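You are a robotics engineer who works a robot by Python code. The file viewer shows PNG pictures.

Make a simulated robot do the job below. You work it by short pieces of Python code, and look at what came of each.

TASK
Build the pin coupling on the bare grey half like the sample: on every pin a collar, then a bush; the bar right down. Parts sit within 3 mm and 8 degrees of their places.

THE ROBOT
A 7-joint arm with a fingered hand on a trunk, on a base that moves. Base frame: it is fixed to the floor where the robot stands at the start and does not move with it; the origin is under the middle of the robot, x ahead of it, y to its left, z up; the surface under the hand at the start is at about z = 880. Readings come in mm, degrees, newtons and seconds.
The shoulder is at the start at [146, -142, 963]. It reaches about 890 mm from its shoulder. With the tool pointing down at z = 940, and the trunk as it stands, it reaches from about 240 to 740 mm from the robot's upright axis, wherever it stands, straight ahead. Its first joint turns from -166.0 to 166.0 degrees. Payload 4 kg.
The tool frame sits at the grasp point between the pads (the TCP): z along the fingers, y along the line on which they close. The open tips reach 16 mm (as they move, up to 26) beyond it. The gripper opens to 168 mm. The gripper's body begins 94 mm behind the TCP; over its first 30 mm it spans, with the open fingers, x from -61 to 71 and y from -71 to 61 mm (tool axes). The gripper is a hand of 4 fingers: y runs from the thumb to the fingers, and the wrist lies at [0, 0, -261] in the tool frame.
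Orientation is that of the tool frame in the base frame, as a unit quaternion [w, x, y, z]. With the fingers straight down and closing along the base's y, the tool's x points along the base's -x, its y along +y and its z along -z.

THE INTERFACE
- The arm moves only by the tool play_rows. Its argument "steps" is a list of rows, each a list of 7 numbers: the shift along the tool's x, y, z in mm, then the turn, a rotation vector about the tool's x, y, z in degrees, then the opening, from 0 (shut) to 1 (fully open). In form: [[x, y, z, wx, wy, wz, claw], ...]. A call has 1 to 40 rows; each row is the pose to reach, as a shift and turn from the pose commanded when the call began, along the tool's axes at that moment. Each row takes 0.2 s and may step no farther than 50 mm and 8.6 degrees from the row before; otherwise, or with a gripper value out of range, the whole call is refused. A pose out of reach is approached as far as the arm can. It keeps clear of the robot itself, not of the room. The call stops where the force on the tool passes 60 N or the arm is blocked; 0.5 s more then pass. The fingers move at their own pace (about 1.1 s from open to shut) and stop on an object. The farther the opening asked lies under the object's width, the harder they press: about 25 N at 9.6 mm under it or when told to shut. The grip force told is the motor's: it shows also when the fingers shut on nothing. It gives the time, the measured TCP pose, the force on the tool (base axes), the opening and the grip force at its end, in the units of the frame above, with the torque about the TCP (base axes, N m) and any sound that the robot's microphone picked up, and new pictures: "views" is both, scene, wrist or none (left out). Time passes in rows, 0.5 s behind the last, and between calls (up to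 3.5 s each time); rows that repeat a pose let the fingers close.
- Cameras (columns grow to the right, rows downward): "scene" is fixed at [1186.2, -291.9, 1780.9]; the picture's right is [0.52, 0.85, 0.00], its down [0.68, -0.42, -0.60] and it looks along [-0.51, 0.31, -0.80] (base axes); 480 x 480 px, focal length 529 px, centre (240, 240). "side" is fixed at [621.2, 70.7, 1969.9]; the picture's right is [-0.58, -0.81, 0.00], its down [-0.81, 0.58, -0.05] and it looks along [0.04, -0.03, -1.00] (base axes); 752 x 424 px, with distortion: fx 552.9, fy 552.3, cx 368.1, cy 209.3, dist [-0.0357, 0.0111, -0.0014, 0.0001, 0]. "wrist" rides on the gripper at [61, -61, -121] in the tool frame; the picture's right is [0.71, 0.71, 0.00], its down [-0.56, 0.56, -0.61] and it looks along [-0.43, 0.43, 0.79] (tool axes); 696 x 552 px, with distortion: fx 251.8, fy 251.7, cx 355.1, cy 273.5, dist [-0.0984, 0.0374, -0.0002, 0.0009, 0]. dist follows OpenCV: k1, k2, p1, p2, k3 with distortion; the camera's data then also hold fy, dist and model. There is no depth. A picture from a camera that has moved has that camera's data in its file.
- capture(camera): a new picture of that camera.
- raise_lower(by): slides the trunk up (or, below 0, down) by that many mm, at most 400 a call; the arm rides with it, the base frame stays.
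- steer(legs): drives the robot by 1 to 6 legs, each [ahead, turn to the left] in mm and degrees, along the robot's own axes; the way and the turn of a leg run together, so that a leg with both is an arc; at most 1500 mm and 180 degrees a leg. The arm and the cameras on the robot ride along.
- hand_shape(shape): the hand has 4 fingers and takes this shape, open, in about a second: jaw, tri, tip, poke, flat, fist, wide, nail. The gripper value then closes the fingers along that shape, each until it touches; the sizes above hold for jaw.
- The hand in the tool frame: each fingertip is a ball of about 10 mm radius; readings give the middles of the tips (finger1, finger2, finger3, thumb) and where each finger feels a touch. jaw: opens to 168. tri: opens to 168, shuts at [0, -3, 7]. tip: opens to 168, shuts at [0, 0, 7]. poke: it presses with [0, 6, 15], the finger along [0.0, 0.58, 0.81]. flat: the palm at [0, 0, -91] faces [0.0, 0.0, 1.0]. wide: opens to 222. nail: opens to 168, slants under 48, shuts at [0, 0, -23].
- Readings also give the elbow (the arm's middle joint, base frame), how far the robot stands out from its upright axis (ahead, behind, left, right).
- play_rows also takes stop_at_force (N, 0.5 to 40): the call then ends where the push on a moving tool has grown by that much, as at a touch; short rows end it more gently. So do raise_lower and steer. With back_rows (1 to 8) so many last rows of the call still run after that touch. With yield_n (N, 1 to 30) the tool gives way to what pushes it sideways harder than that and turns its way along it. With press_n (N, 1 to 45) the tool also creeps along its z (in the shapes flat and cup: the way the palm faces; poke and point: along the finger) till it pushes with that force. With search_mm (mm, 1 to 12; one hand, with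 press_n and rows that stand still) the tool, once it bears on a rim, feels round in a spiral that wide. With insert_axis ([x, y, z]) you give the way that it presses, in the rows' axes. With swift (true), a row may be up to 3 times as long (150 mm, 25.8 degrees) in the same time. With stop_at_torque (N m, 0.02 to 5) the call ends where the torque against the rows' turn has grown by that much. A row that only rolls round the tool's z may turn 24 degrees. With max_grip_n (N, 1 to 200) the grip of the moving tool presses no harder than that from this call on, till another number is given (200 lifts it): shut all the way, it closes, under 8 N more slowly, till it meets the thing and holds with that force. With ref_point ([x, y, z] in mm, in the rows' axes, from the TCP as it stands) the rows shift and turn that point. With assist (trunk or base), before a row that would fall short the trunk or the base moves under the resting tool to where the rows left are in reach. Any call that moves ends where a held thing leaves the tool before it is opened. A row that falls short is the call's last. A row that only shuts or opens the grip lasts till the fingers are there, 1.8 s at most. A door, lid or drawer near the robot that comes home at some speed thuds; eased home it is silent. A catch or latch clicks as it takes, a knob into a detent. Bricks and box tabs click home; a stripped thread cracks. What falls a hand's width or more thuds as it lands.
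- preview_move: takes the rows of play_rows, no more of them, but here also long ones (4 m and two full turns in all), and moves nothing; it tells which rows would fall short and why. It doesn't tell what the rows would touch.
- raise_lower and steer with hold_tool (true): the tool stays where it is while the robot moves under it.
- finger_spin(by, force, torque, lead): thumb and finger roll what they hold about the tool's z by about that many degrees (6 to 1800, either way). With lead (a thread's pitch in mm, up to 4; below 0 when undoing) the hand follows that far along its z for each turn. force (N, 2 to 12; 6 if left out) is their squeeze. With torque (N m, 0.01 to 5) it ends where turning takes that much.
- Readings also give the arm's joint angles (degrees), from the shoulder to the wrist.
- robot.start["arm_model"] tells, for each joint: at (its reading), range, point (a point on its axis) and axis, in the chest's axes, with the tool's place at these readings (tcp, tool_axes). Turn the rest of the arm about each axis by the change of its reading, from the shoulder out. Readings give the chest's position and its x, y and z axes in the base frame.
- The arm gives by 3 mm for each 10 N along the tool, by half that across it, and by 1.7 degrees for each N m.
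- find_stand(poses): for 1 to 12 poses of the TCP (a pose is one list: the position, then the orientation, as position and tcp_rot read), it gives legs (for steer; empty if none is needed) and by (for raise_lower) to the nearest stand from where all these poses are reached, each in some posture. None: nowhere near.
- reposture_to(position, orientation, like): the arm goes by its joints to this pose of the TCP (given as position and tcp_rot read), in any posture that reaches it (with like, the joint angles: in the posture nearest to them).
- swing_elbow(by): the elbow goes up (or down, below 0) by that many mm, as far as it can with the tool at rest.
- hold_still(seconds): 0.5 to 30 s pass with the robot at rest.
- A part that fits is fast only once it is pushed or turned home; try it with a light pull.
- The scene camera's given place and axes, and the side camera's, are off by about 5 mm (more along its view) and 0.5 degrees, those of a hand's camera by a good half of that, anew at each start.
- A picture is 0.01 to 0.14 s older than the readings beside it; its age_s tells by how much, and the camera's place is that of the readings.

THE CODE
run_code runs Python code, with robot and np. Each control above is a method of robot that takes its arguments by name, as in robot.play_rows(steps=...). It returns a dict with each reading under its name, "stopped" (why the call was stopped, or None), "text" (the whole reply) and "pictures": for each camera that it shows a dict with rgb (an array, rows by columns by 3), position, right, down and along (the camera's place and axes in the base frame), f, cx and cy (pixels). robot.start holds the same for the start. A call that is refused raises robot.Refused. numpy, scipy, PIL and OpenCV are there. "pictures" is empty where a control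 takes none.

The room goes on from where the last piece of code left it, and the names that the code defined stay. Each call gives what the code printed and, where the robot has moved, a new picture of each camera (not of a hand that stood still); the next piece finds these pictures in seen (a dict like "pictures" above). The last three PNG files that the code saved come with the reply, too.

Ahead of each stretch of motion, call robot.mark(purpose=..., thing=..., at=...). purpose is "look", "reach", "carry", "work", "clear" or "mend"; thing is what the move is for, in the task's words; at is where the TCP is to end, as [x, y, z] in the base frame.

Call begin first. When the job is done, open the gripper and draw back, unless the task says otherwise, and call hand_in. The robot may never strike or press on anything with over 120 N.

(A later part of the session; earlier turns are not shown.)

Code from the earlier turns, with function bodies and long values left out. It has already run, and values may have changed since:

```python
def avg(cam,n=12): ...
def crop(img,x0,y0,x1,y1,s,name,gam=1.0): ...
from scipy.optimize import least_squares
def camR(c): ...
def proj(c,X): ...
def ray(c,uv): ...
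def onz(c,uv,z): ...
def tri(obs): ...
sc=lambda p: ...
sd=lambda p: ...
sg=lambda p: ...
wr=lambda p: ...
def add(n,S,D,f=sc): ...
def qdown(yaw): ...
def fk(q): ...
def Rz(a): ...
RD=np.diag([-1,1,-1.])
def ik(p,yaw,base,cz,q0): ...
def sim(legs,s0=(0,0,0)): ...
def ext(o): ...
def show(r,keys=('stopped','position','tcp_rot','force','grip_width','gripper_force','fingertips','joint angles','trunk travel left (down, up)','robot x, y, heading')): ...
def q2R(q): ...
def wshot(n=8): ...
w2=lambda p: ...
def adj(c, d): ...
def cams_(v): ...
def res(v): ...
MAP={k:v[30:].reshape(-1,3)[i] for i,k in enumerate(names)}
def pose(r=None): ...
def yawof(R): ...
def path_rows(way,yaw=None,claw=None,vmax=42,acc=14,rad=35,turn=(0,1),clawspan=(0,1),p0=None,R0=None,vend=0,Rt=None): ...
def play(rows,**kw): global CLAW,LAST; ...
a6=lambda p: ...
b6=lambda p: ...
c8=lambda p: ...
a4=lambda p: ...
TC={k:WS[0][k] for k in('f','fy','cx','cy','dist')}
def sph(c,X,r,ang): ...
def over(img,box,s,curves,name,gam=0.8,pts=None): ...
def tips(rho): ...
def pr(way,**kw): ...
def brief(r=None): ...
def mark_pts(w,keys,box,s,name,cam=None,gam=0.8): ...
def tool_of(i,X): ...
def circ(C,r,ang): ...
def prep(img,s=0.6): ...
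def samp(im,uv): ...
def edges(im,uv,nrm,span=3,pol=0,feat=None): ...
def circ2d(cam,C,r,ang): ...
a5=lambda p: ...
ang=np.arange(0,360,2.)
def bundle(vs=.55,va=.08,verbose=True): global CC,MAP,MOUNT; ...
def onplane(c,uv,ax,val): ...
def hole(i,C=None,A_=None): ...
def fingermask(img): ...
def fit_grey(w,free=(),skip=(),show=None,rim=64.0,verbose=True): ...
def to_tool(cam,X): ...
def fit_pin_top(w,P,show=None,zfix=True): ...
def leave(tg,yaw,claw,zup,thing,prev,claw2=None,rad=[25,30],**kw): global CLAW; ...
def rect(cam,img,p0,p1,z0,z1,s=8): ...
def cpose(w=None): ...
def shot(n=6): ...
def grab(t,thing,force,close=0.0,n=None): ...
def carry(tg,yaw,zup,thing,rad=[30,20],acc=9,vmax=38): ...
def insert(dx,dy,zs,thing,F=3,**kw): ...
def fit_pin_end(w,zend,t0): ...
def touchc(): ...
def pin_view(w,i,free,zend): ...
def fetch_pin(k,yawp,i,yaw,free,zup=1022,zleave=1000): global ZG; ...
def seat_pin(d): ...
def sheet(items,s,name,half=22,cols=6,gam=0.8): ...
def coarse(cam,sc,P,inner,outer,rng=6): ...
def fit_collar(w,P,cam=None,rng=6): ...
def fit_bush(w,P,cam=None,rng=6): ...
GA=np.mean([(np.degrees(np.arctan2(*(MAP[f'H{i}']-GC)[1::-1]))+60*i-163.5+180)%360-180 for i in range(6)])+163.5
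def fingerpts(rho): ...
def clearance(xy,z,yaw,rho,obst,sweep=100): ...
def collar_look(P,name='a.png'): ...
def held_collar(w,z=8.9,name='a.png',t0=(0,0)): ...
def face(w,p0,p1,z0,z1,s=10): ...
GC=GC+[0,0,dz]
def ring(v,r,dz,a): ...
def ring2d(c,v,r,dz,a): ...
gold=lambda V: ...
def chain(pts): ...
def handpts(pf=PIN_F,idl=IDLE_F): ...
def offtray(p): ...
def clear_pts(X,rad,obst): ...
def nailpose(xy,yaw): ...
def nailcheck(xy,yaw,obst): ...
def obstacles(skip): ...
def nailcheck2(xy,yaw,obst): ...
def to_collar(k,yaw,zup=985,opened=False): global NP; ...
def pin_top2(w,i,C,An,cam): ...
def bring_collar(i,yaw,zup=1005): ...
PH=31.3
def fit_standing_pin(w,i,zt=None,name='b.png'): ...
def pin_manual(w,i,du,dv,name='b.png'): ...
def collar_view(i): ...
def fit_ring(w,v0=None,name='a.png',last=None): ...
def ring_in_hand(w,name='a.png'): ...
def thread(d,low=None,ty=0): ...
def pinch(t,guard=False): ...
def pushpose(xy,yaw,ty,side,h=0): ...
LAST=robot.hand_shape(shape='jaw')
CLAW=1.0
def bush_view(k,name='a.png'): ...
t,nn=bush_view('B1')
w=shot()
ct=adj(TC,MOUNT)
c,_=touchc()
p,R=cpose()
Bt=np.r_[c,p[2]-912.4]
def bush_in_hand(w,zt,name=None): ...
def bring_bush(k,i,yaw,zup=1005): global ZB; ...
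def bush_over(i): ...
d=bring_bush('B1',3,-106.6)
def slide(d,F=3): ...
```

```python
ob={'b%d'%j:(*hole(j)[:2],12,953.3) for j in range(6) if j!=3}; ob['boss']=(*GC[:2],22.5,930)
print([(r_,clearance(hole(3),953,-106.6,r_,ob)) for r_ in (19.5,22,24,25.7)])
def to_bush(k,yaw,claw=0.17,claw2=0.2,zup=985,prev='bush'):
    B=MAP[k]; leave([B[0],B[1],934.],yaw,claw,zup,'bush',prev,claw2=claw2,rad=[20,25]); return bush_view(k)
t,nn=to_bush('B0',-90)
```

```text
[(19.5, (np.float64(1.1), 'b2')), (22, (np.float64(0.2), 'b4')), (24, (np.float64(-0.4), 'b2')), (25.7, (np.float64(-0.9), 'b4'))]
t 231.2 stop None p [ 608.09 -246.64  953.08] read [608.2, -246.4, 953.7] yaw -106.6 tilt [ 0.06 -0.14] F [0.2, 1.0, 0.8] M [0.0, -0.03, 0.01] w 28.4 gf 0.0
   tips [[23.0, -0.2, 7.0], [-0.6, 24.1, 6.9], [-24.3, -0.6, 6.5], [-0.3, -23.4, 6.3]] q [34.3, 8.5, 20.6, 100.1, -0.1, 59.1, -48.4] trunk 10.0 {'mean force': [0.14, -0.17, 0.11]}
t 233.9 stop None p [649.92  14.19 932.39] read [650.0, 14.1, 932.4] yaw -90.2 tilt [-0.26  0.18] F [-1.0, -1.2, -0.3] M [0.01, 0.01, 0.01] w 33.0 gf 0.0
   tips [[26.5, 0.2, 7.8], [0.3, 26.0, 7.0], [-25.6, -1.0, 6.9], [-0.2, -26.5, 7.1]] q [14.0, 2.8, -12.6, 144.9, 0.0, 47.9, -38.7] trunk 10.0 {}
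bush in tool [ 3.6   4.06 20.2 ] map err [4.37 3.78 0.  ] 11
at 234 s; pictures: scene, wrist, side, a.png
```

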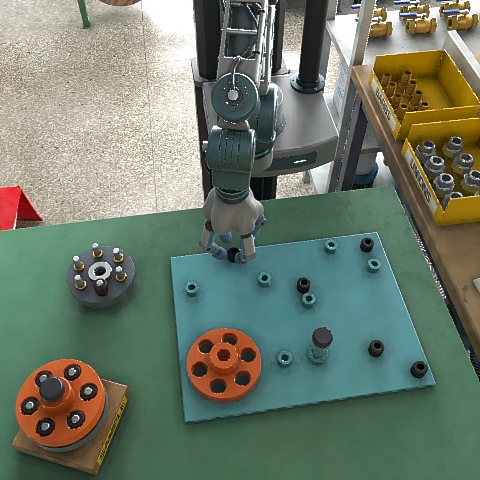

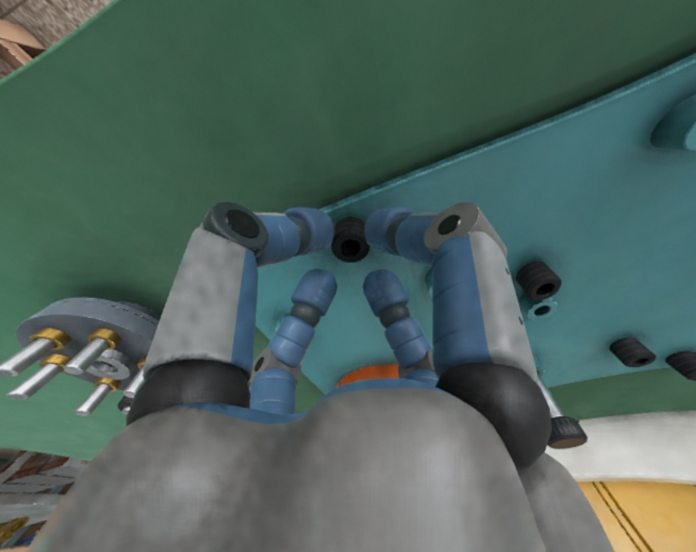

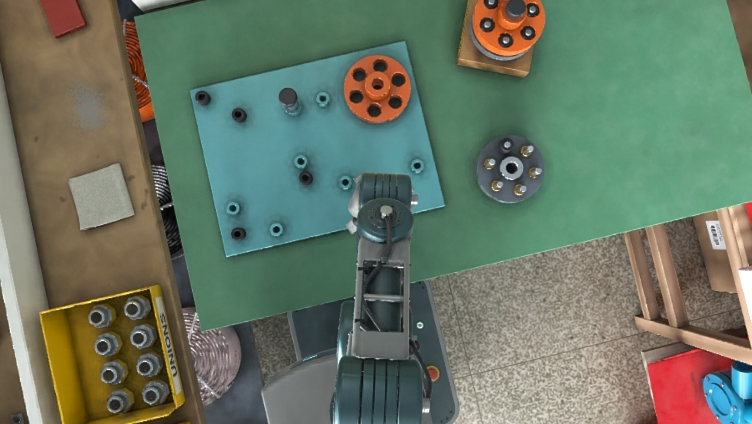

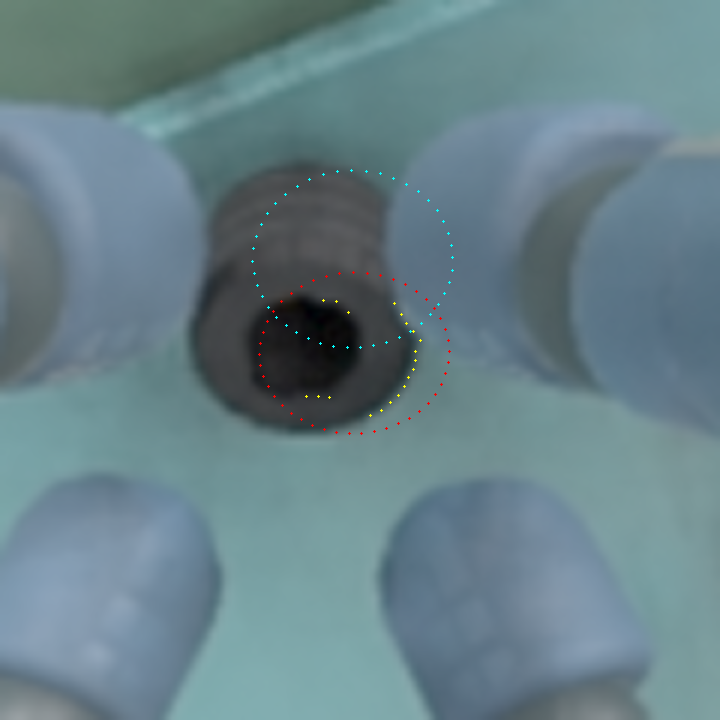

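```python
def fit_bush2(w,P,rng=4):
    cam=adj(w,MOUNT); im=prep(w['rgb'],0.5); gf=lambda V:V.mean(-1); a=np.arange(0,360,10.); P=np.array(P,float); best=(-1e9,None)
    for dx in np.arange(-rng,rng+.1,.5):
        for dy in np.arange(-rng,rng+.1,.5):
            Q=P+[dx,dy,0]; o=np.log(gf(samp(im,proj(cam,circ(Q,8.5,a))))+5); i_=np.log(gf(samp(im,proj(cam,circ(Q,4.8,a))))+5)
            s=np.percentile(o-i_,30)-i_.mean()*.3
            if s>best[0]: best=(s,Q)
    Q=best[1]-[0,0,.7]; r_=6.4
    for it in range(3):
        u,n=circ2d(cam,Q,r_,a); e,g=edges(im,u,n,1.5,1,gf); ok=g>1.5
        s=least_squares(lambda v:np.r_[((proj(cam,circ([v[0],v[1],Q[2]],v[2],a[ok]))-e[ok])*n[ok]).sum(1)/.3,(v[2]-6.4)/.2],[Q[0],Q[1],r_],loss='cauchy'); Q=np.r_[s.x[:2],Q[2]]; r_=s.x[2]
    return Q+[0,0,.7],cam,int((np.abs(s.fun[:-1])<2).sum()),e[ok]
def bush_view(k,name='a.png'):
    w=shot(); Q,cam,nn,e=fit_bush2(w,MAP[k]); t=to_tool(cam,Q); print('bush in tool',t,'map err',Q-MAP[k],nn)
    over(w['rgb'],(300,190,420,310),6,[(proj(cam,circ(Q,10.3,ang[::4])),(255,0,0)),(proj(cam,circ(Q-[0,0,21],12,ang[::4])),(0,255,255)),(e,(255,255,0))],name,0.55); return t,nn
t,nn=bush_view('B0')
```

```text
bush in tool [ 0.18 -0.27 20.21] map err [0.02 0.37 0.  ] 29
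at 234 s; pictures: a.png
```

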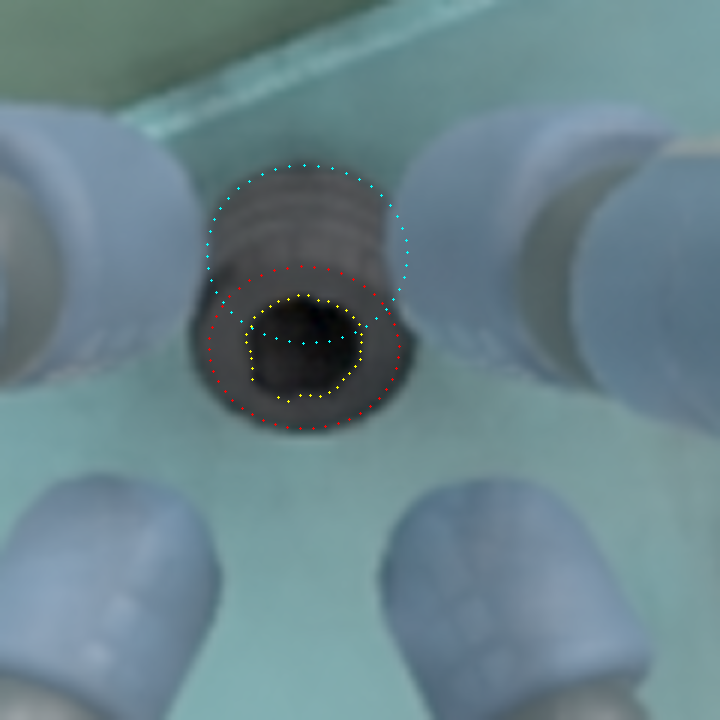

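```python
grab(t+[0.5,-0.8,-0.8],'bush',12); assert all(LAST['touch'])
d=bring_bush('B0',4,-76.6)
```

```text
t 236.1 stop None p [649.4   14.25 913.4 ] read [649.5, 13.9, 913.7] yaw -90.3 tilt [-0.14  0.1 ] F [-0.2, -0.4, 0.1] M [-0.01, 0.02, 0.02] w 22.3 gf 12.0
   tips [[19.7, -0.5, 5.9], [-0.2, 20.0, 5.4], [-18.1, 0.1, 6.8], [-0.3, -19.2, 6.0]] q [10.5, 9.1, -9.4, 146.7, 0.0, 42.9, -41.5] trunk 10.0 {'touch': [[13.0, 0.4, 5.7], [0.1, 12.9, 6.2], [-12.4, -0.1, 5.9], [-0.3, -12.7, 6.0]]}
bush top in hand [-0.21  1.01  1.22] r 6.37 n 29 tips [0.8 0.4]
t 239.4 stop None p [ 575.5  -278.69  987.92] read [575.6, -279.2, 987.6] yaw -76.8 tilt [-0.27  0.01] F [-0.2, 0.3, 0.3] M [0.05, -0.02, 0.01] w 22.4 gf 11.3
   tips [[19.7, -0.5, 5.9], [-0.2, 20.0, 5.4], [-18.1, 0.1, 6.8], [-0.3, -19.2, 6.0]] q [39.7, 6.6, 21.1, 91.9, 0.5, 67.1, -82.1] trunk 10.0 {'touch': [[13.1, -0.5, 5.5], [0.1, 13.1, 5.4], [-12.0, 0.4, 5.6], [0.1, -11.7, 5.8]]}
bush top in hand [-0.2   0.76  1.22] r 6.22 n 35 tips [0.8 0.4]
grey [ 565.39 -236.55  922.89  163.41    6.3 ] d [-1.55 -0.73 -0.09] n [111] med 0.15165405540132562
pin top [-0.72  0.09 33.74] shift [-0.52 -0.67 10.12]
at 239 s; pictures: scene, wrist, side, a.png, b.png
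```

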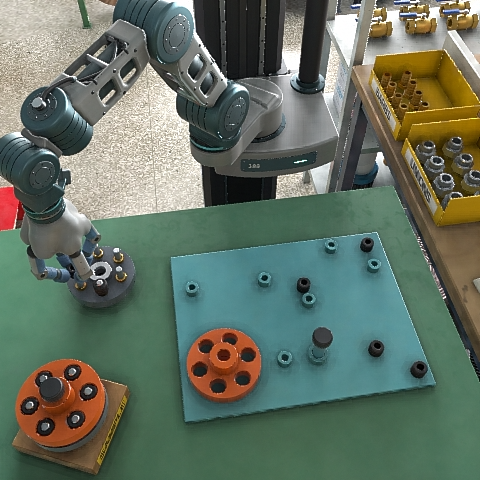

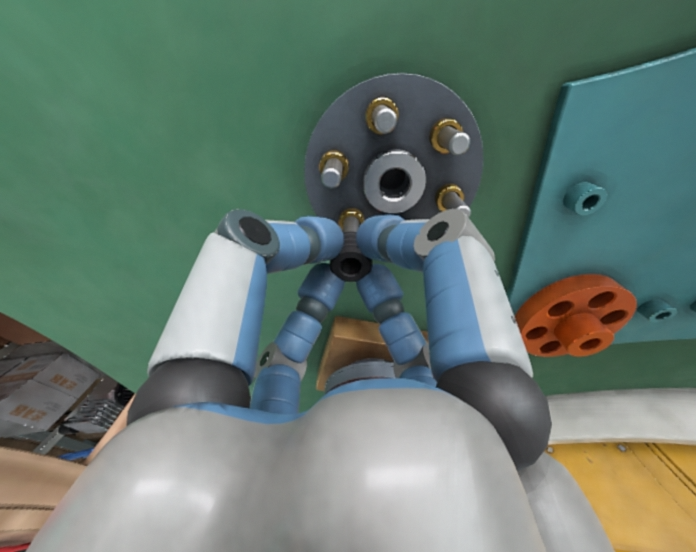

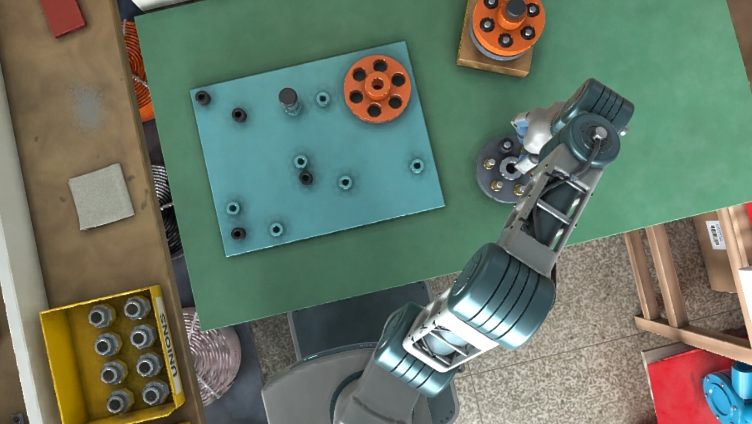

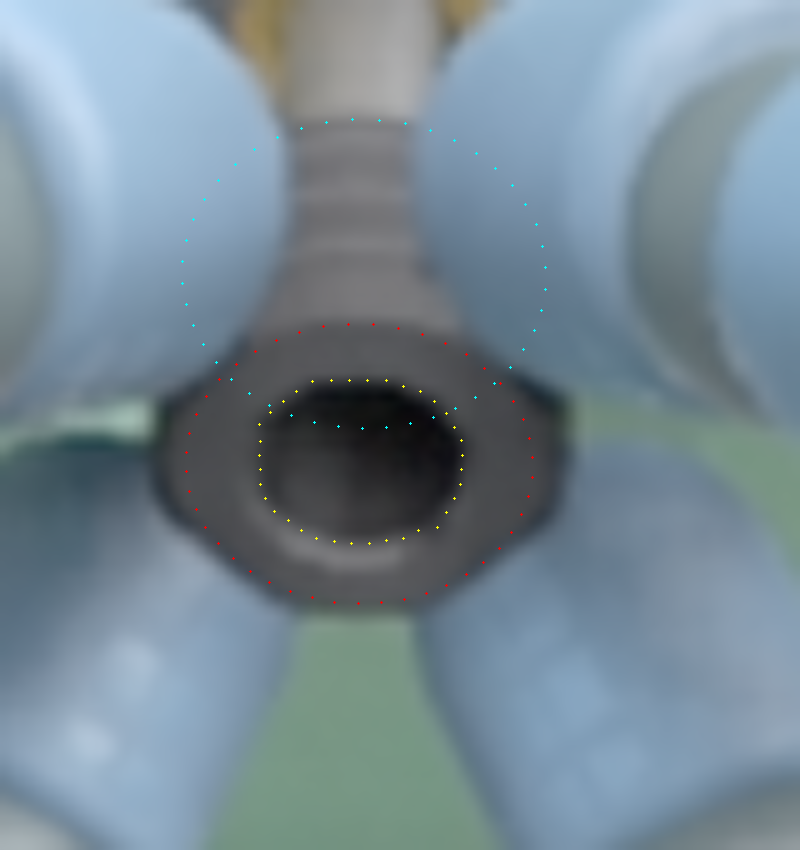

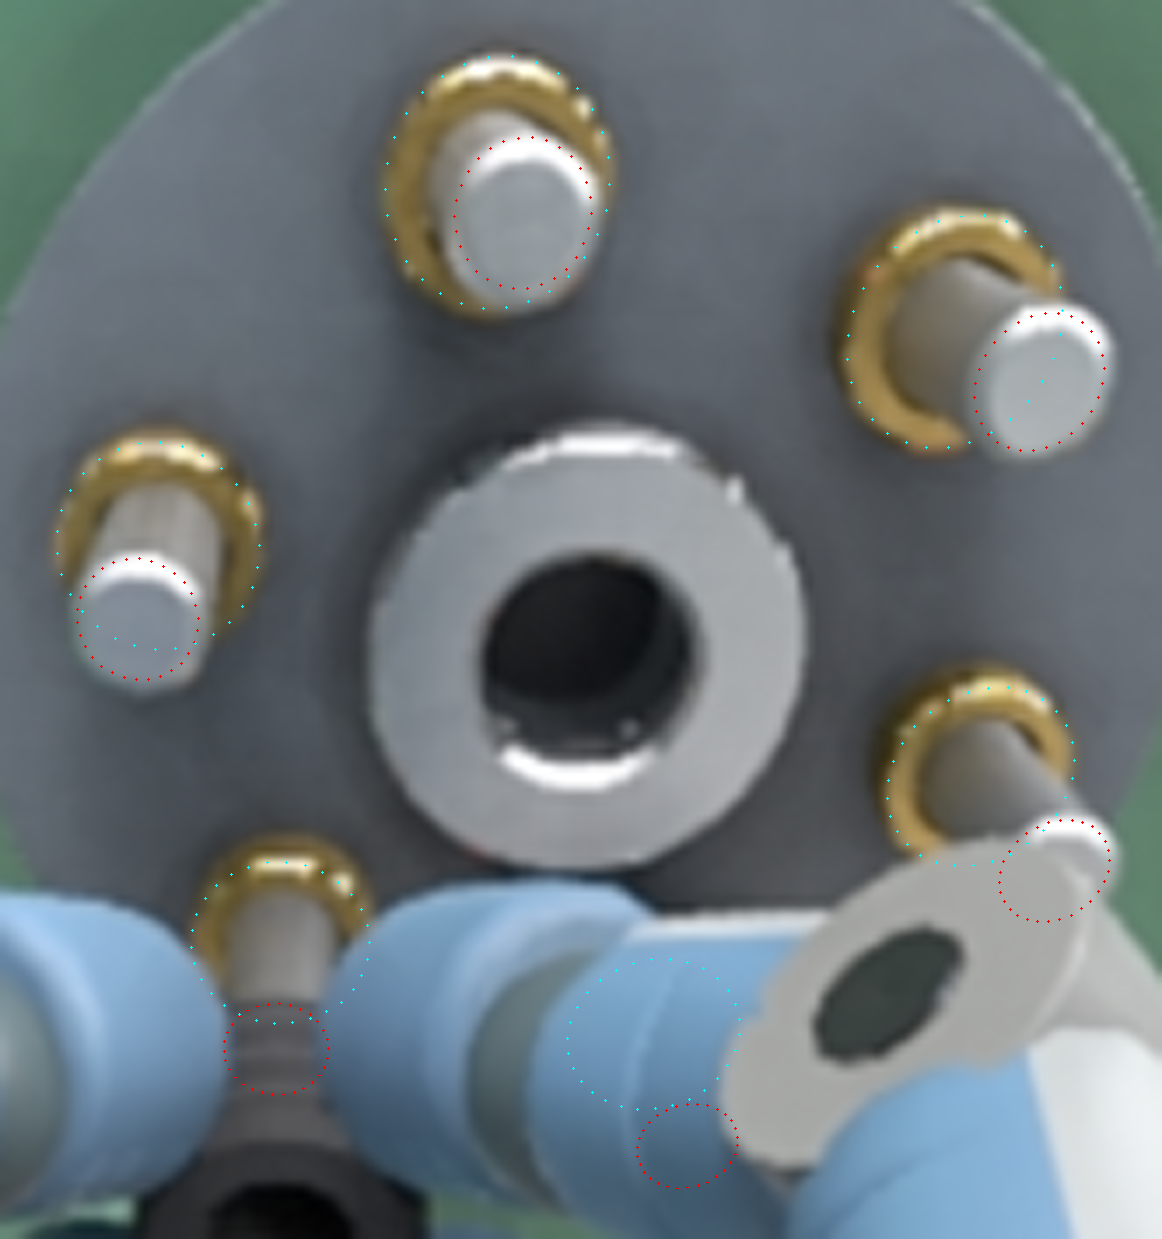

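```python
def slide(d,F=3,deep=23):
    g=d[2]; insert(d[0],d[1],[g*.5,g-1,g+1.5,g+5,g+10,g+15,g+19.5,g+deep],'bush',F=F)
    print(LAST.get('touch')); w=shot(3); crop(w['rgb'],300,205,410,320,7,'c.png',0.6)
    assert not LAST['stopped']
slide(d+[0.1,0.1,0])
print([(y,clearance(MAP['B2'],914.5,y,24,obstacles(['B2']+['C%d'%i for i in range(6)]))) for y in (-67,-65,-63,-61,-59)], MAP['P2']-MAP['B2'])
t,nn=to_bush('B2',-63,claw2=0.17)
```

```text
t 241.0 stop stopped in row 5: the force on the tool changed by as much as was asked; the commanded pose now lies on the row's line, as far along as the tool got p [ 576.64 -279.37  975.74] read [576.2, -279.3, 976.2] yaw -76.7 tilt [-0.06 -0.22] F [0.0, 0.1, 0.0] M [-0.01, -0.02, 0.0] w 22.3 gf 12.6
   tips [[19.7, -0.5, 5.9], [0.7, 18.7, 5.8], [-18.1, 0.1, 6.8], [-0.3, -19.2, 6.0]] q [39.7, 6.7, 21.8, 93.3, 0.4, 64.7, -82.1] trunk 10.0 {'touch': [[12.6, 0.1, 5.9], [-0.1, 12.6, 6.2], [-11.7, 0.0, 6.0], [0.0, -12.5, 6.4]], 'stopped in row 5': "the force on the tool changed by as much as was asked; the commanded pose now lies on the row's line, as far along as the tool got"}
went 12.183954384583785
[[12.6, 0.1, 5.9], [-0.1, 12.6, 6.2], [-11.7, 0.0, 6.0], [0.0, -12.5, 6.4]]
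Traceback (most recent call last):
  File "code85", line 5, in <module>
    slide(d+[0.1,0.1,0])
    ~~~~~^^^^^^^^^^^^^^^
  File "code85", line 4, in slide
    assert not LAST['stopped']
           ^^^^^^^^^^^^^^^^^^^
AssertionError
at 241 s; pictures: scene, wrist, side, c.png
```

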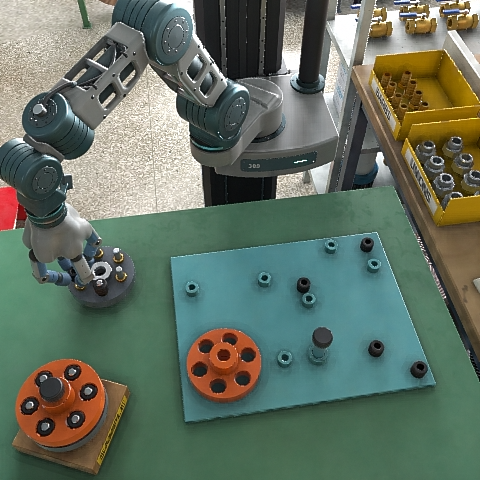

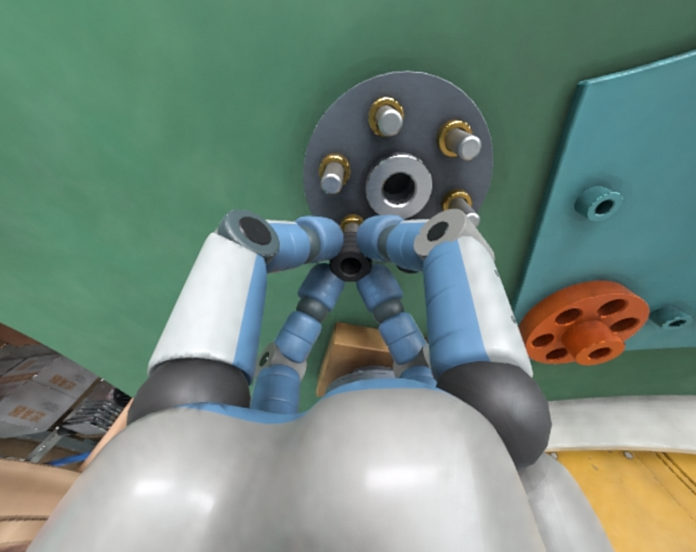

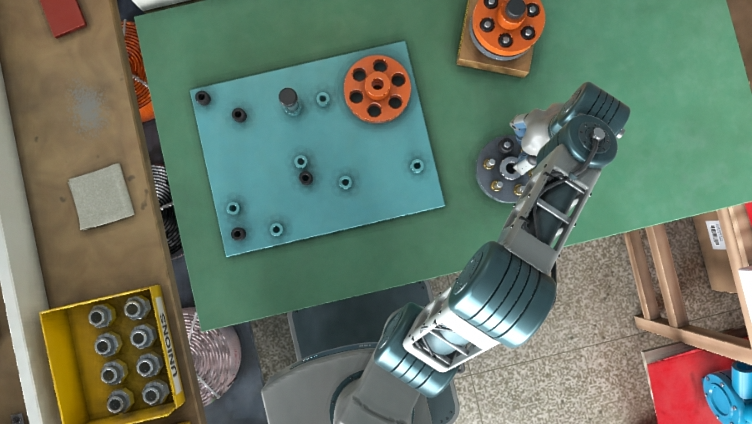

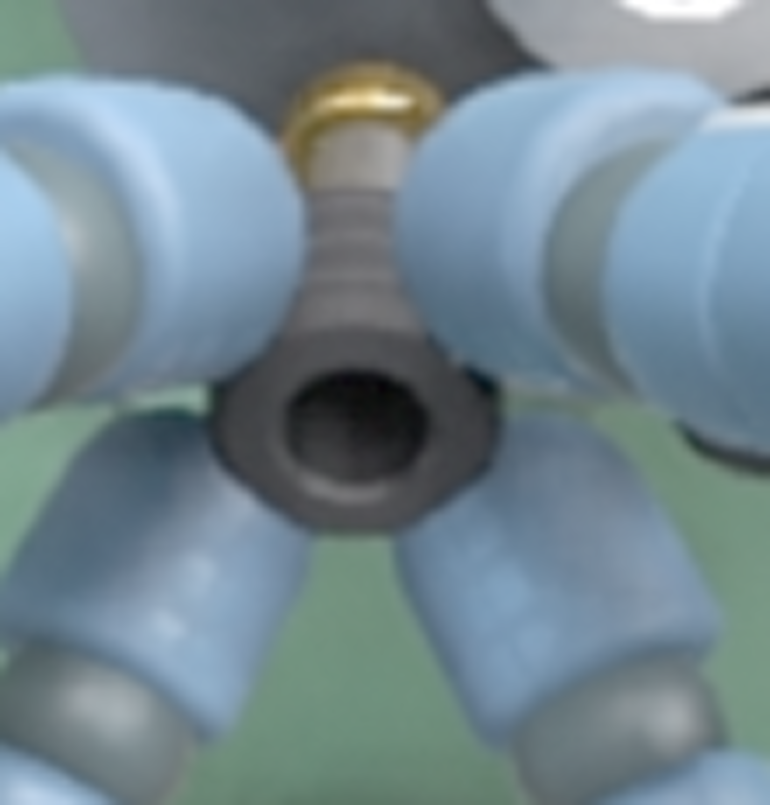

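```python
print(LAST['text'][:900]); d=bush_over(4)
```

```text
time: 241.0
position: [576.2, -279.3, 976.2]
tcp_rot: [0.001, 0.62, 0.784, -0.002]
force: [0.0, 0.1, 0.0]
moment: [-0.01, -0.02, 0.0]
grip_width: 22.3
gripper_force: 12.6
shape: jaw
fingertips: [[19.7, -0.5, 5.9], [0.7, 18.7, 5.8], [-18.1, 0.1, 6.8], [-0.3, -19.2, 6.0]]
touch: [[12.6, 0.1, 5.9], [-0.1, 12.6, 6.2], [-11.7, 0.0, 6.0], [0.0, -12.5, 6.4]]
joint angles: [39.7, 6.7, 21.8, 93.3, 0.4, 64.7, -82.1]
elbow: [477.1, -24.4, 1326.9]
joints allow a turn about the tool's z of: [260.0, -100.0]
trunk travel left (down, up): [-580.0, 10.0]
robot x, y, heading: [296.0, 267.5, -22.2]
stands out: [530.0, 255.0, 267.0, 464.0]
chest position: [294.7, 267.8, 1095.8]
chest axes: [[0.9265, -0.3764, 0.0], [0.3764, 0.9265, 0.0001], [0.0, -0.0001, 1.0]]
stopped in row 5: the force on the tool changed by as much as was asked; the commanded pose now lies on the row's line, as far along as the tool got
bush top in hand [-0.2   0.7   1.22] r 6.21 n 36 tips [ 0.8  -0.25]
grey [ 567.   -236.06  922.5   163.41    6.3 ] d [ 0.06 -0.23 -0.48] n [108] med 0.1511648427326794
pin top [ 0.44  0.71 21.94] shift [ 0.64  0.01 -1.68]
at 241 s; pictures: a.png, b.png
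```

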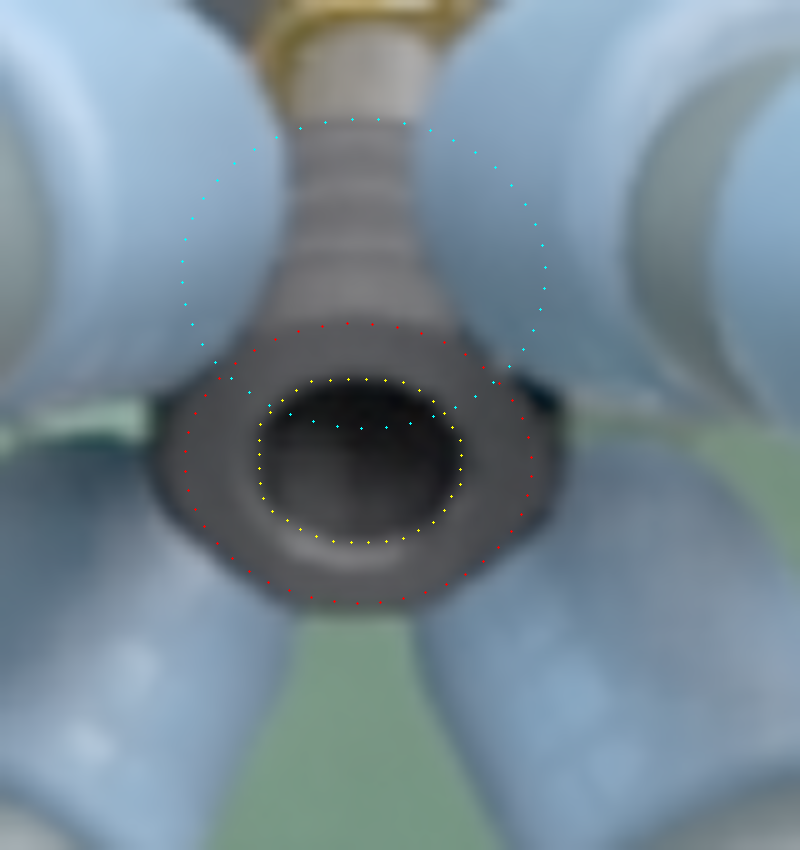

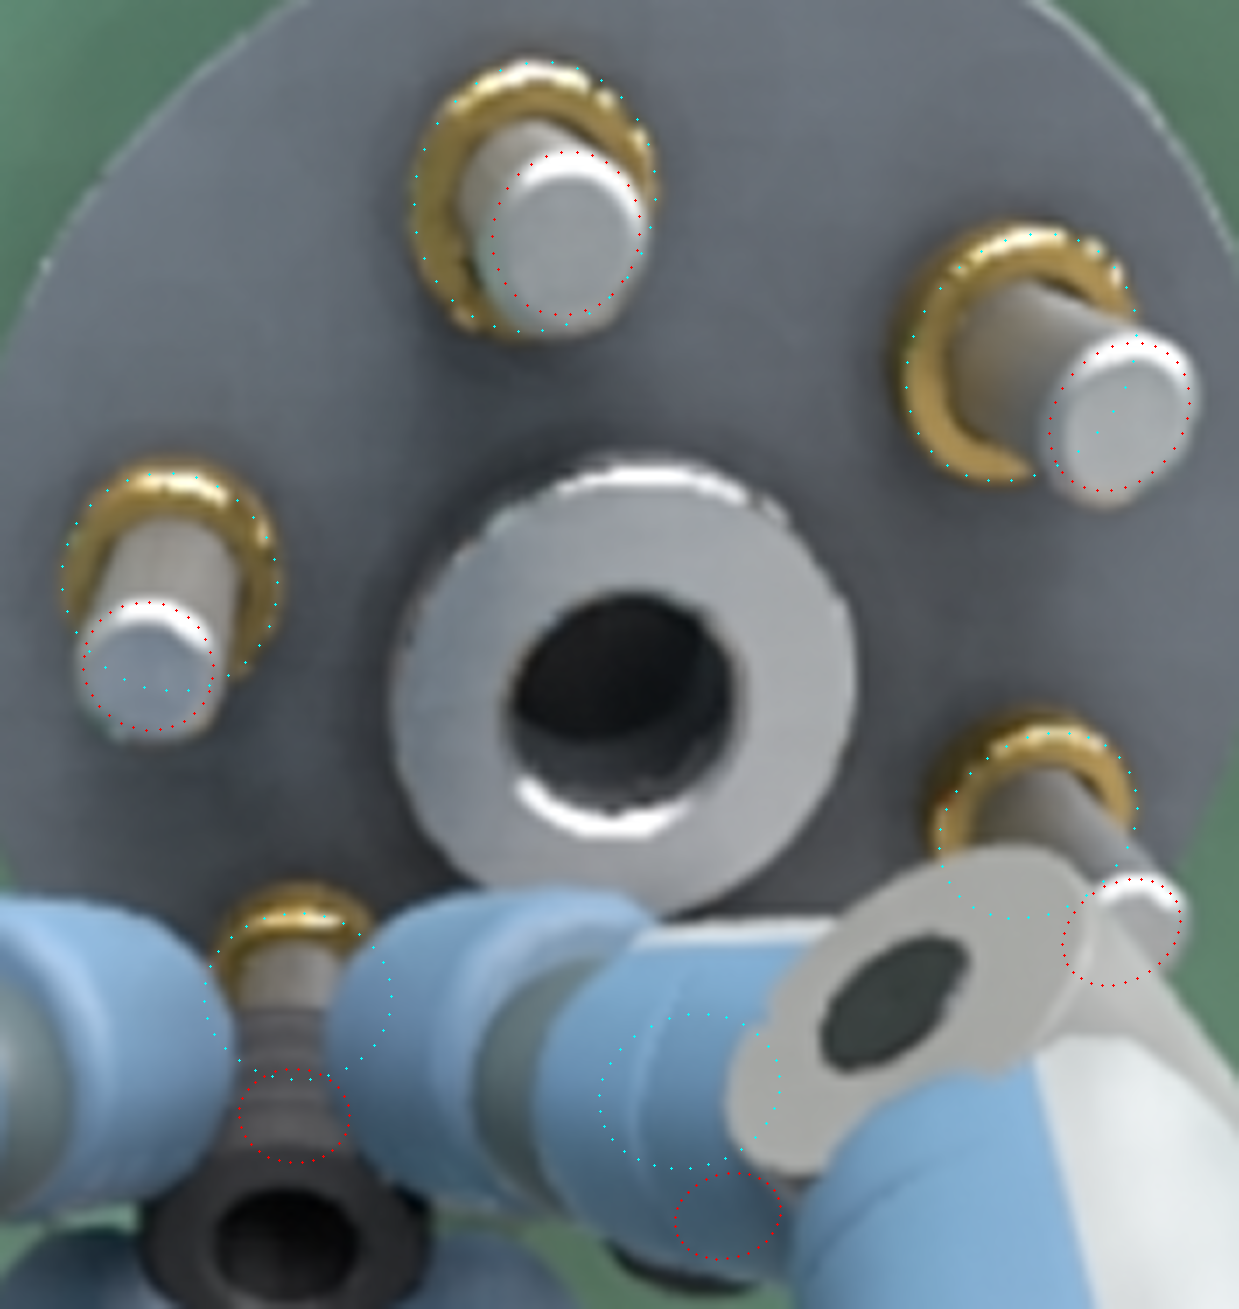

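```python
insert(0.55,0,[1.5,4,8,13,18,21.5],'bush',F=6)
print(LAST.get('touch')); w=shot(3); crop(w['rgb'],300,205,410,320,7,'c.png',0.6)
assert not LAST['stopped']
print([(y,clearance(MAP['B2'],914.5,y,24,obstacles(['B2']+['C%d'%i for i in range(6)]))) for y in (-67,-65,-63,-61,-59)], MAP['P2']-MAP['B2'])
t,nn=to_bush('B2',-63,claw2=0.17)
```

```text
t 242.6 stop None p [ 576.25 -278.79  954.64] read [576.5, -279.1, 955.4] yaw -76.6 tilt [-0.13 -0.18] F [0.5, 0.5, 0.8] M [0.02, 0.0, -0.04] w 22.1 gf 11.3
   tips [[19.7, -0.5, 5.9], [0.7, 18.7, 5.8], [-18.1, 0.1, 6.8], [-0.3, -19.2, 6.0]] q [39.7, 6.8, 23.3, 95.5, 0.3, 61.0, -82.1] trunk 10.0 {'touch': [[12.2, 0.1, 5.7], [-0.2, 12.5, 6.3], [-12.4, 0.4, 5.6], [0.8, -12.0, 6.3]]}
went 21.10388259929198
[[12.2, 0.1, 5.7], [-0.2, 12.5, 6.3], [-12.4, 0.4, 5.6], [0.8, -12.0, 6.3]]
[(-67, (np.float64(-0.7), 'P2')), (-65, (np.float64(0.1), 'P2')), (-63, (np.float64(0.9), 'P2')), (-61, (np.float64(0.3), 'P2')), (-59, (np.float64(-0.5), 'P2'))] [ 31.62 -10.11  25.51]
t 243.3 stop None p [ 575.86 -278.75  954.61] read [576.1, -279.1, 955.4] yaw -76.7 tilt [-0.15 -0.18] F [0.3, -0.3, 0.2] M [-0.02, -0.03, 0.03] w 26.4 gf 0.0
   tips [[21.7, 0.8, 6.2], [0.3, 22.1, 6.3], [-20.7, 0.2, 7.3], [0.1, -20.2, 7.0]] q [39.7, 6.8, 23.3, 95.6, 0.3, 61.0, -82.1] trunk 10.0 {'mean force': [0.34, 0.29, 0.45]}
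t 247.0 stop None p [779.17  95.15 934.59] read [779.9, 95.4, 935.0] yaw -62.7 tilt [0.08 0.2 ] F [0.1, 0.1, 0.4] M [-0.03, 0.03, -0.01] w 28.1 gf 0.0
   tips [[23.1, -0.1, 5.9], [0.7, 22.8, 6.1], [-23.9, -0.8, 7.3], [-0.2, -24.4, 6.6]] q [0.5, -5.0, 2.9, 128.0, -0.3, 49.0, -44.7] trunk 10.0 {}
bush in tool [-2.1   1.66 22.35] map err [0.44 0.07 0.  ] 33
at 247 s; pictures: scene, wrist, side, c.png, a.png
```

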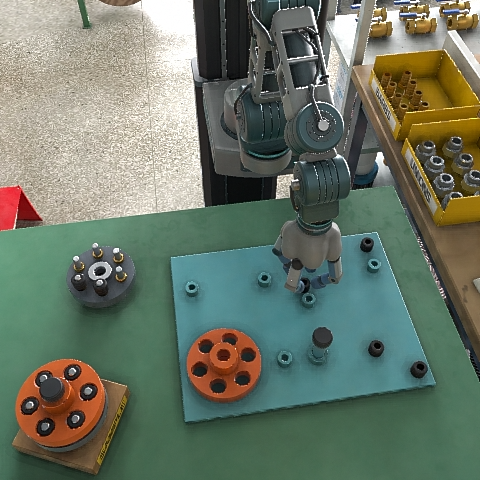

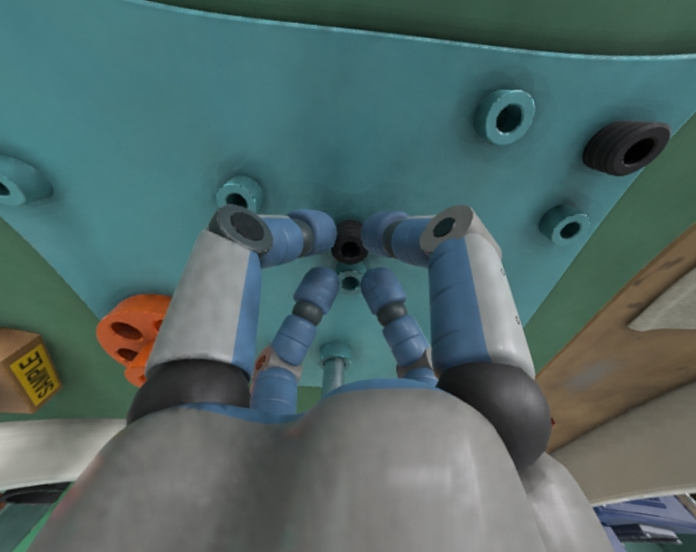

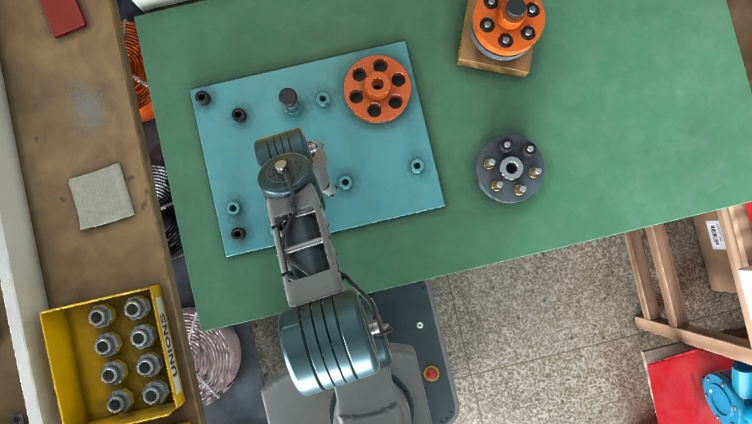

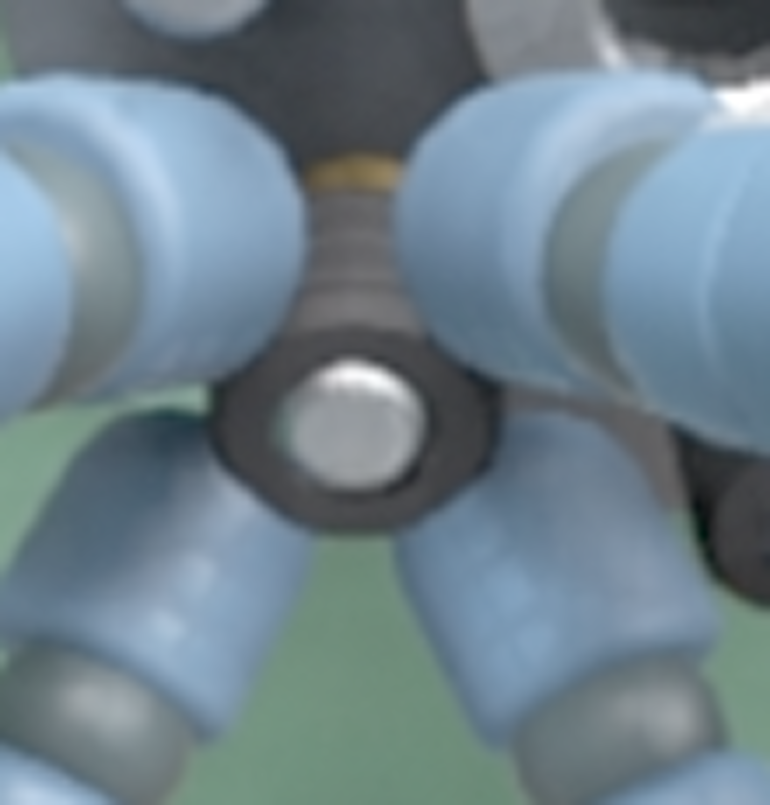

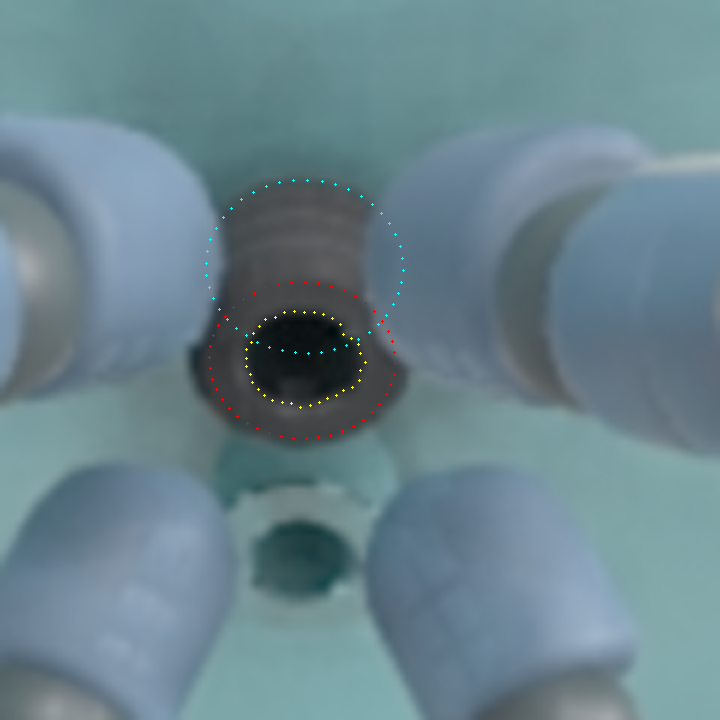

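```python
tt=t+[0.6,-0.8,-2.0]; p0,R0=cpose(); robot.mark(purpose='reach',thing='bush',at=[float(x) for x in p0+R0@tt])
rows=[[float(tt[0]*min(1,f*1.8)),float(tt[1]*min(1,f*1.8)),float(tt[2]*f),0,0,0,CLAW] for f in (.25,.5,.75,1)]; rows.append(rows[-1][:6]+[0.])
play(rows,max_grip_n=12,stop_at_force=6); brief(); assert not LAST['stopped'] and all(LAST['touch']); print(LAST['touch'])
d=bring_bush('B2',1,-76.6)
```

```text
t 249.2 stop None p [779.91  94.26 914.89] read [780.2, 94.1, 915.6] yaw -62.8 tilt [0.08 0.22] F [0.4, -0.8, 0.6] M [-0.02, 0.01, 0.01] w 21.2 gf 12.3
   tips [[19.2, -0.3, 5.9], [0.5, 19.8, 5.7], [-18.8, -0.1, 5.6], [-0.3, -19.3, 5.7]] q [0.6, -5.1, 5.9, 129.3, -0.3, 44.7, -44.8] trunk 10.0 {'touch': [[13.5, 0.1, 5.9], [-0.2, 12.8, 5.9], [-12.0, 0.8, 6.3], [0.7, -12.2, 6.5]]}
[[13.5, 0.1, 5.9], [-0.2, 12.8, 5.9], [-12.0, 0.8, 6.3], [0.7, -12.2, 6.5]]
bush top in hand [-0.84  1.59  2.65] r 6.53 n 27 tips [0.2  0.25]
t 253.1 stop None p [ 556.57 -192.89  987.49] read [556.7, -192.8, 987.5] yaw -76.3 tilt [-0.09 -0.04] F [0.2, 0.2, 0.2] M [-0.02, 0.02, 0.0] w 21.6 gf 11.5
   tips [[19.2, -0.3, 5.9], [-0.1, 18.4, 5.8], [-18.8, -0.1, 5.6], [-0.3, -19.3, 5.7]] q [39.7, 4.4, 3.1, 115.8, 0.1, 61.1, -80.0] trunk 10.0 {'touch': [[11.9, 0.2, 5.5], [0.0, 13.3, 6.0], [-12.2, -0.1, 5.8], [-0.9, -12.0, 6.8]]}
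bush top in hand [-1.03  1.18  2.65] r 6.32 n 36 tips [ 0.2  -0.45]
pin top [-0.16  0.18 33.21] shift [ 0.87 -1.    8.16]
at 253 s; pictures: scene, wrist, side, a.png, b.png
```

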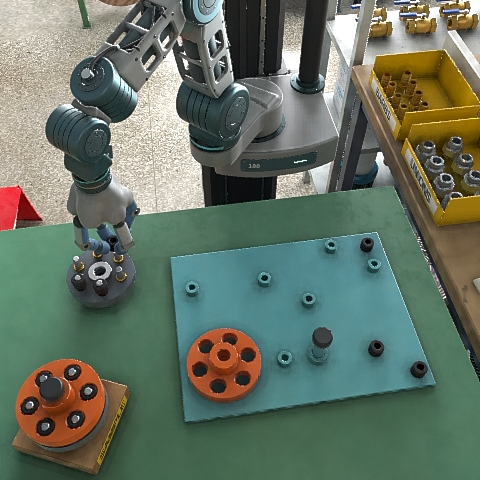

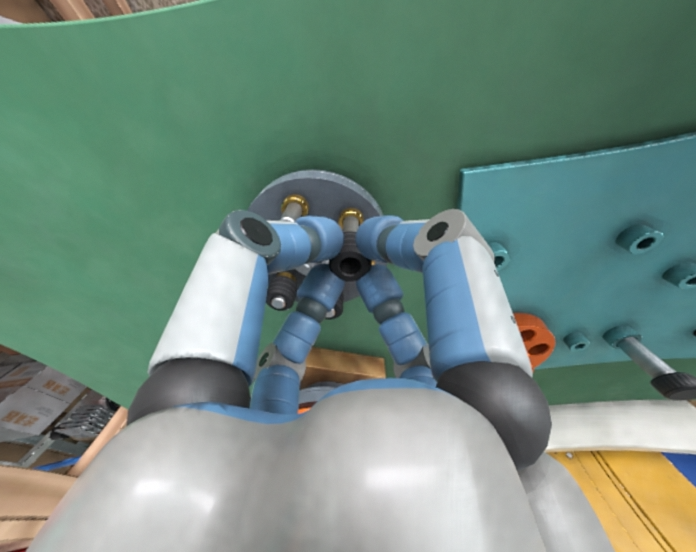

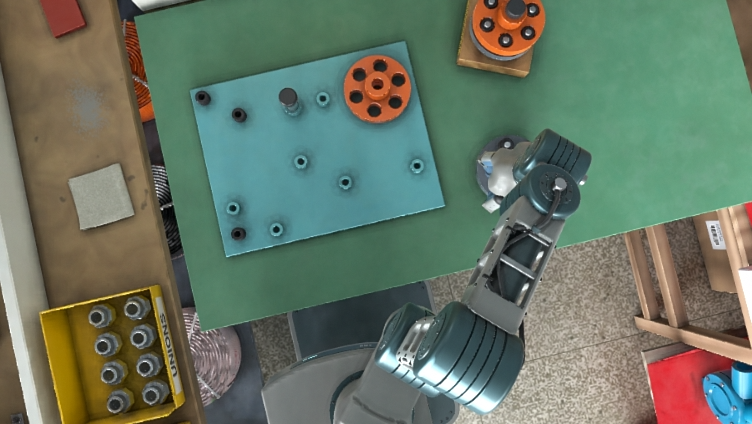

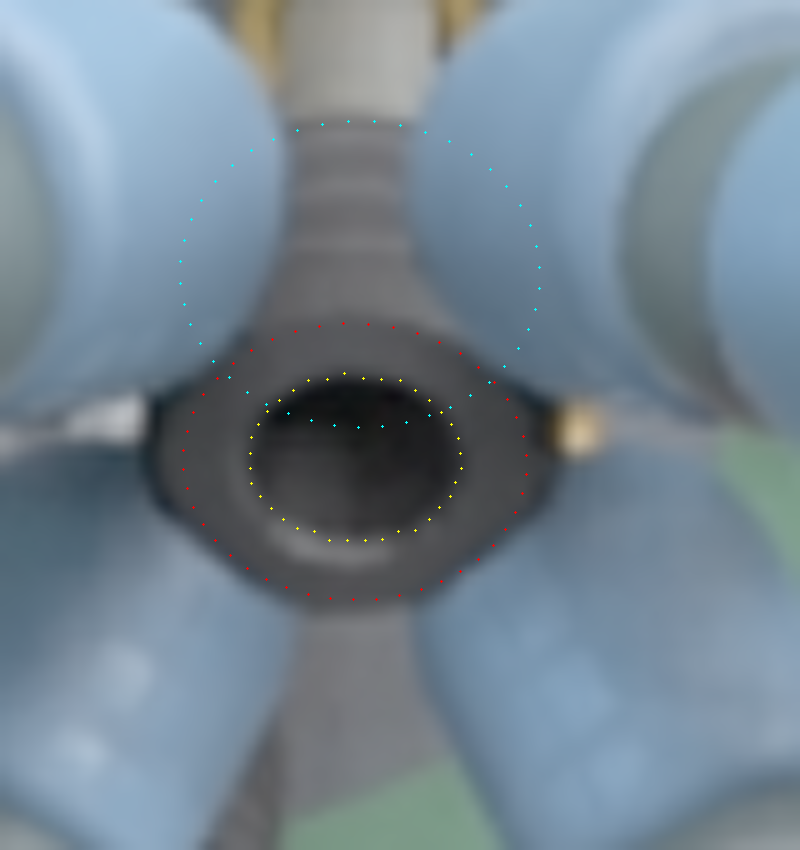

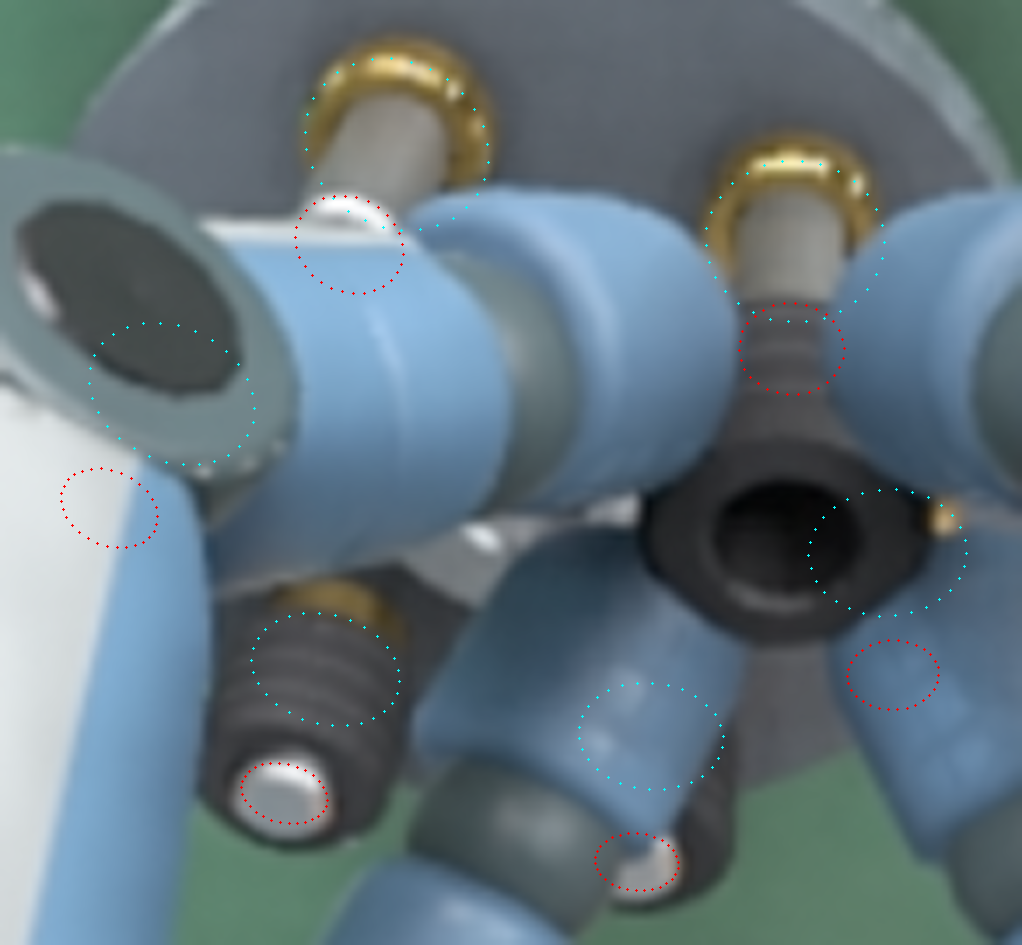

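```python
slide([0.6,-0.7,8.8],F=6,deep=23.5)
t,nn=to_bush('B3',-63,claw2=0.19)
```

```text
t 254.8 stop stopped in row 6: the force on the tool changed by as much as was asked; the commanded pose now lies on the row's line, as far along as the tool got p [ 556.04 -192.94  975.37] read [555.9, -192.9, 975.7] yaw -76.3 tilt [-0.1  -0.03] F [-0.5, 0.9, -0.3] M [-0.02, 0.01, 0.01] w 21.9 gf 11.8
   tips [[19.2, -0.3, 5.9], [-0.1, 18.4, 5.8], [-18.8, -0.1, 5.6], [-0.3, -19.3, 5.7]] q [39.8, 4.4, 4.2, 117.2, 0.1, 58.6, -80.1] trunk 10.0 {'touch': [[12.1, 0.1, 6.4], [0.5, 13.2, 6.5], [-11.6, 0.2, 6.4], [0.4, -12.3, 5.4]], 'stopped in row 6': "the force on the tool changed by as much as was asked; the commanded pose now lies on the row's line, as far along as the tool got"}
went 12.118923455643198
[[12.1, 0.1, 6.4], [0.5, 13.2, 6.5], [-11.6, 0.2, 6.4], [0.4, -12.3, 5.4]]
Traceback (most recent call last):
  File "code89", line 1, in <module>
    slide([0.6,-0.7,8.8],F=6,deep=23.5)
    ~~~~~^^^^^^^^^^^^^^^^^^^^^^^^^^^^^^
  File "code85", line 4, in slide
    assert not LAST['stopped']
           ^^^^^^^^^^^^^^^^^^^
AssertionError
at 255 s; pictures: scene, wrist, side, c.png
```

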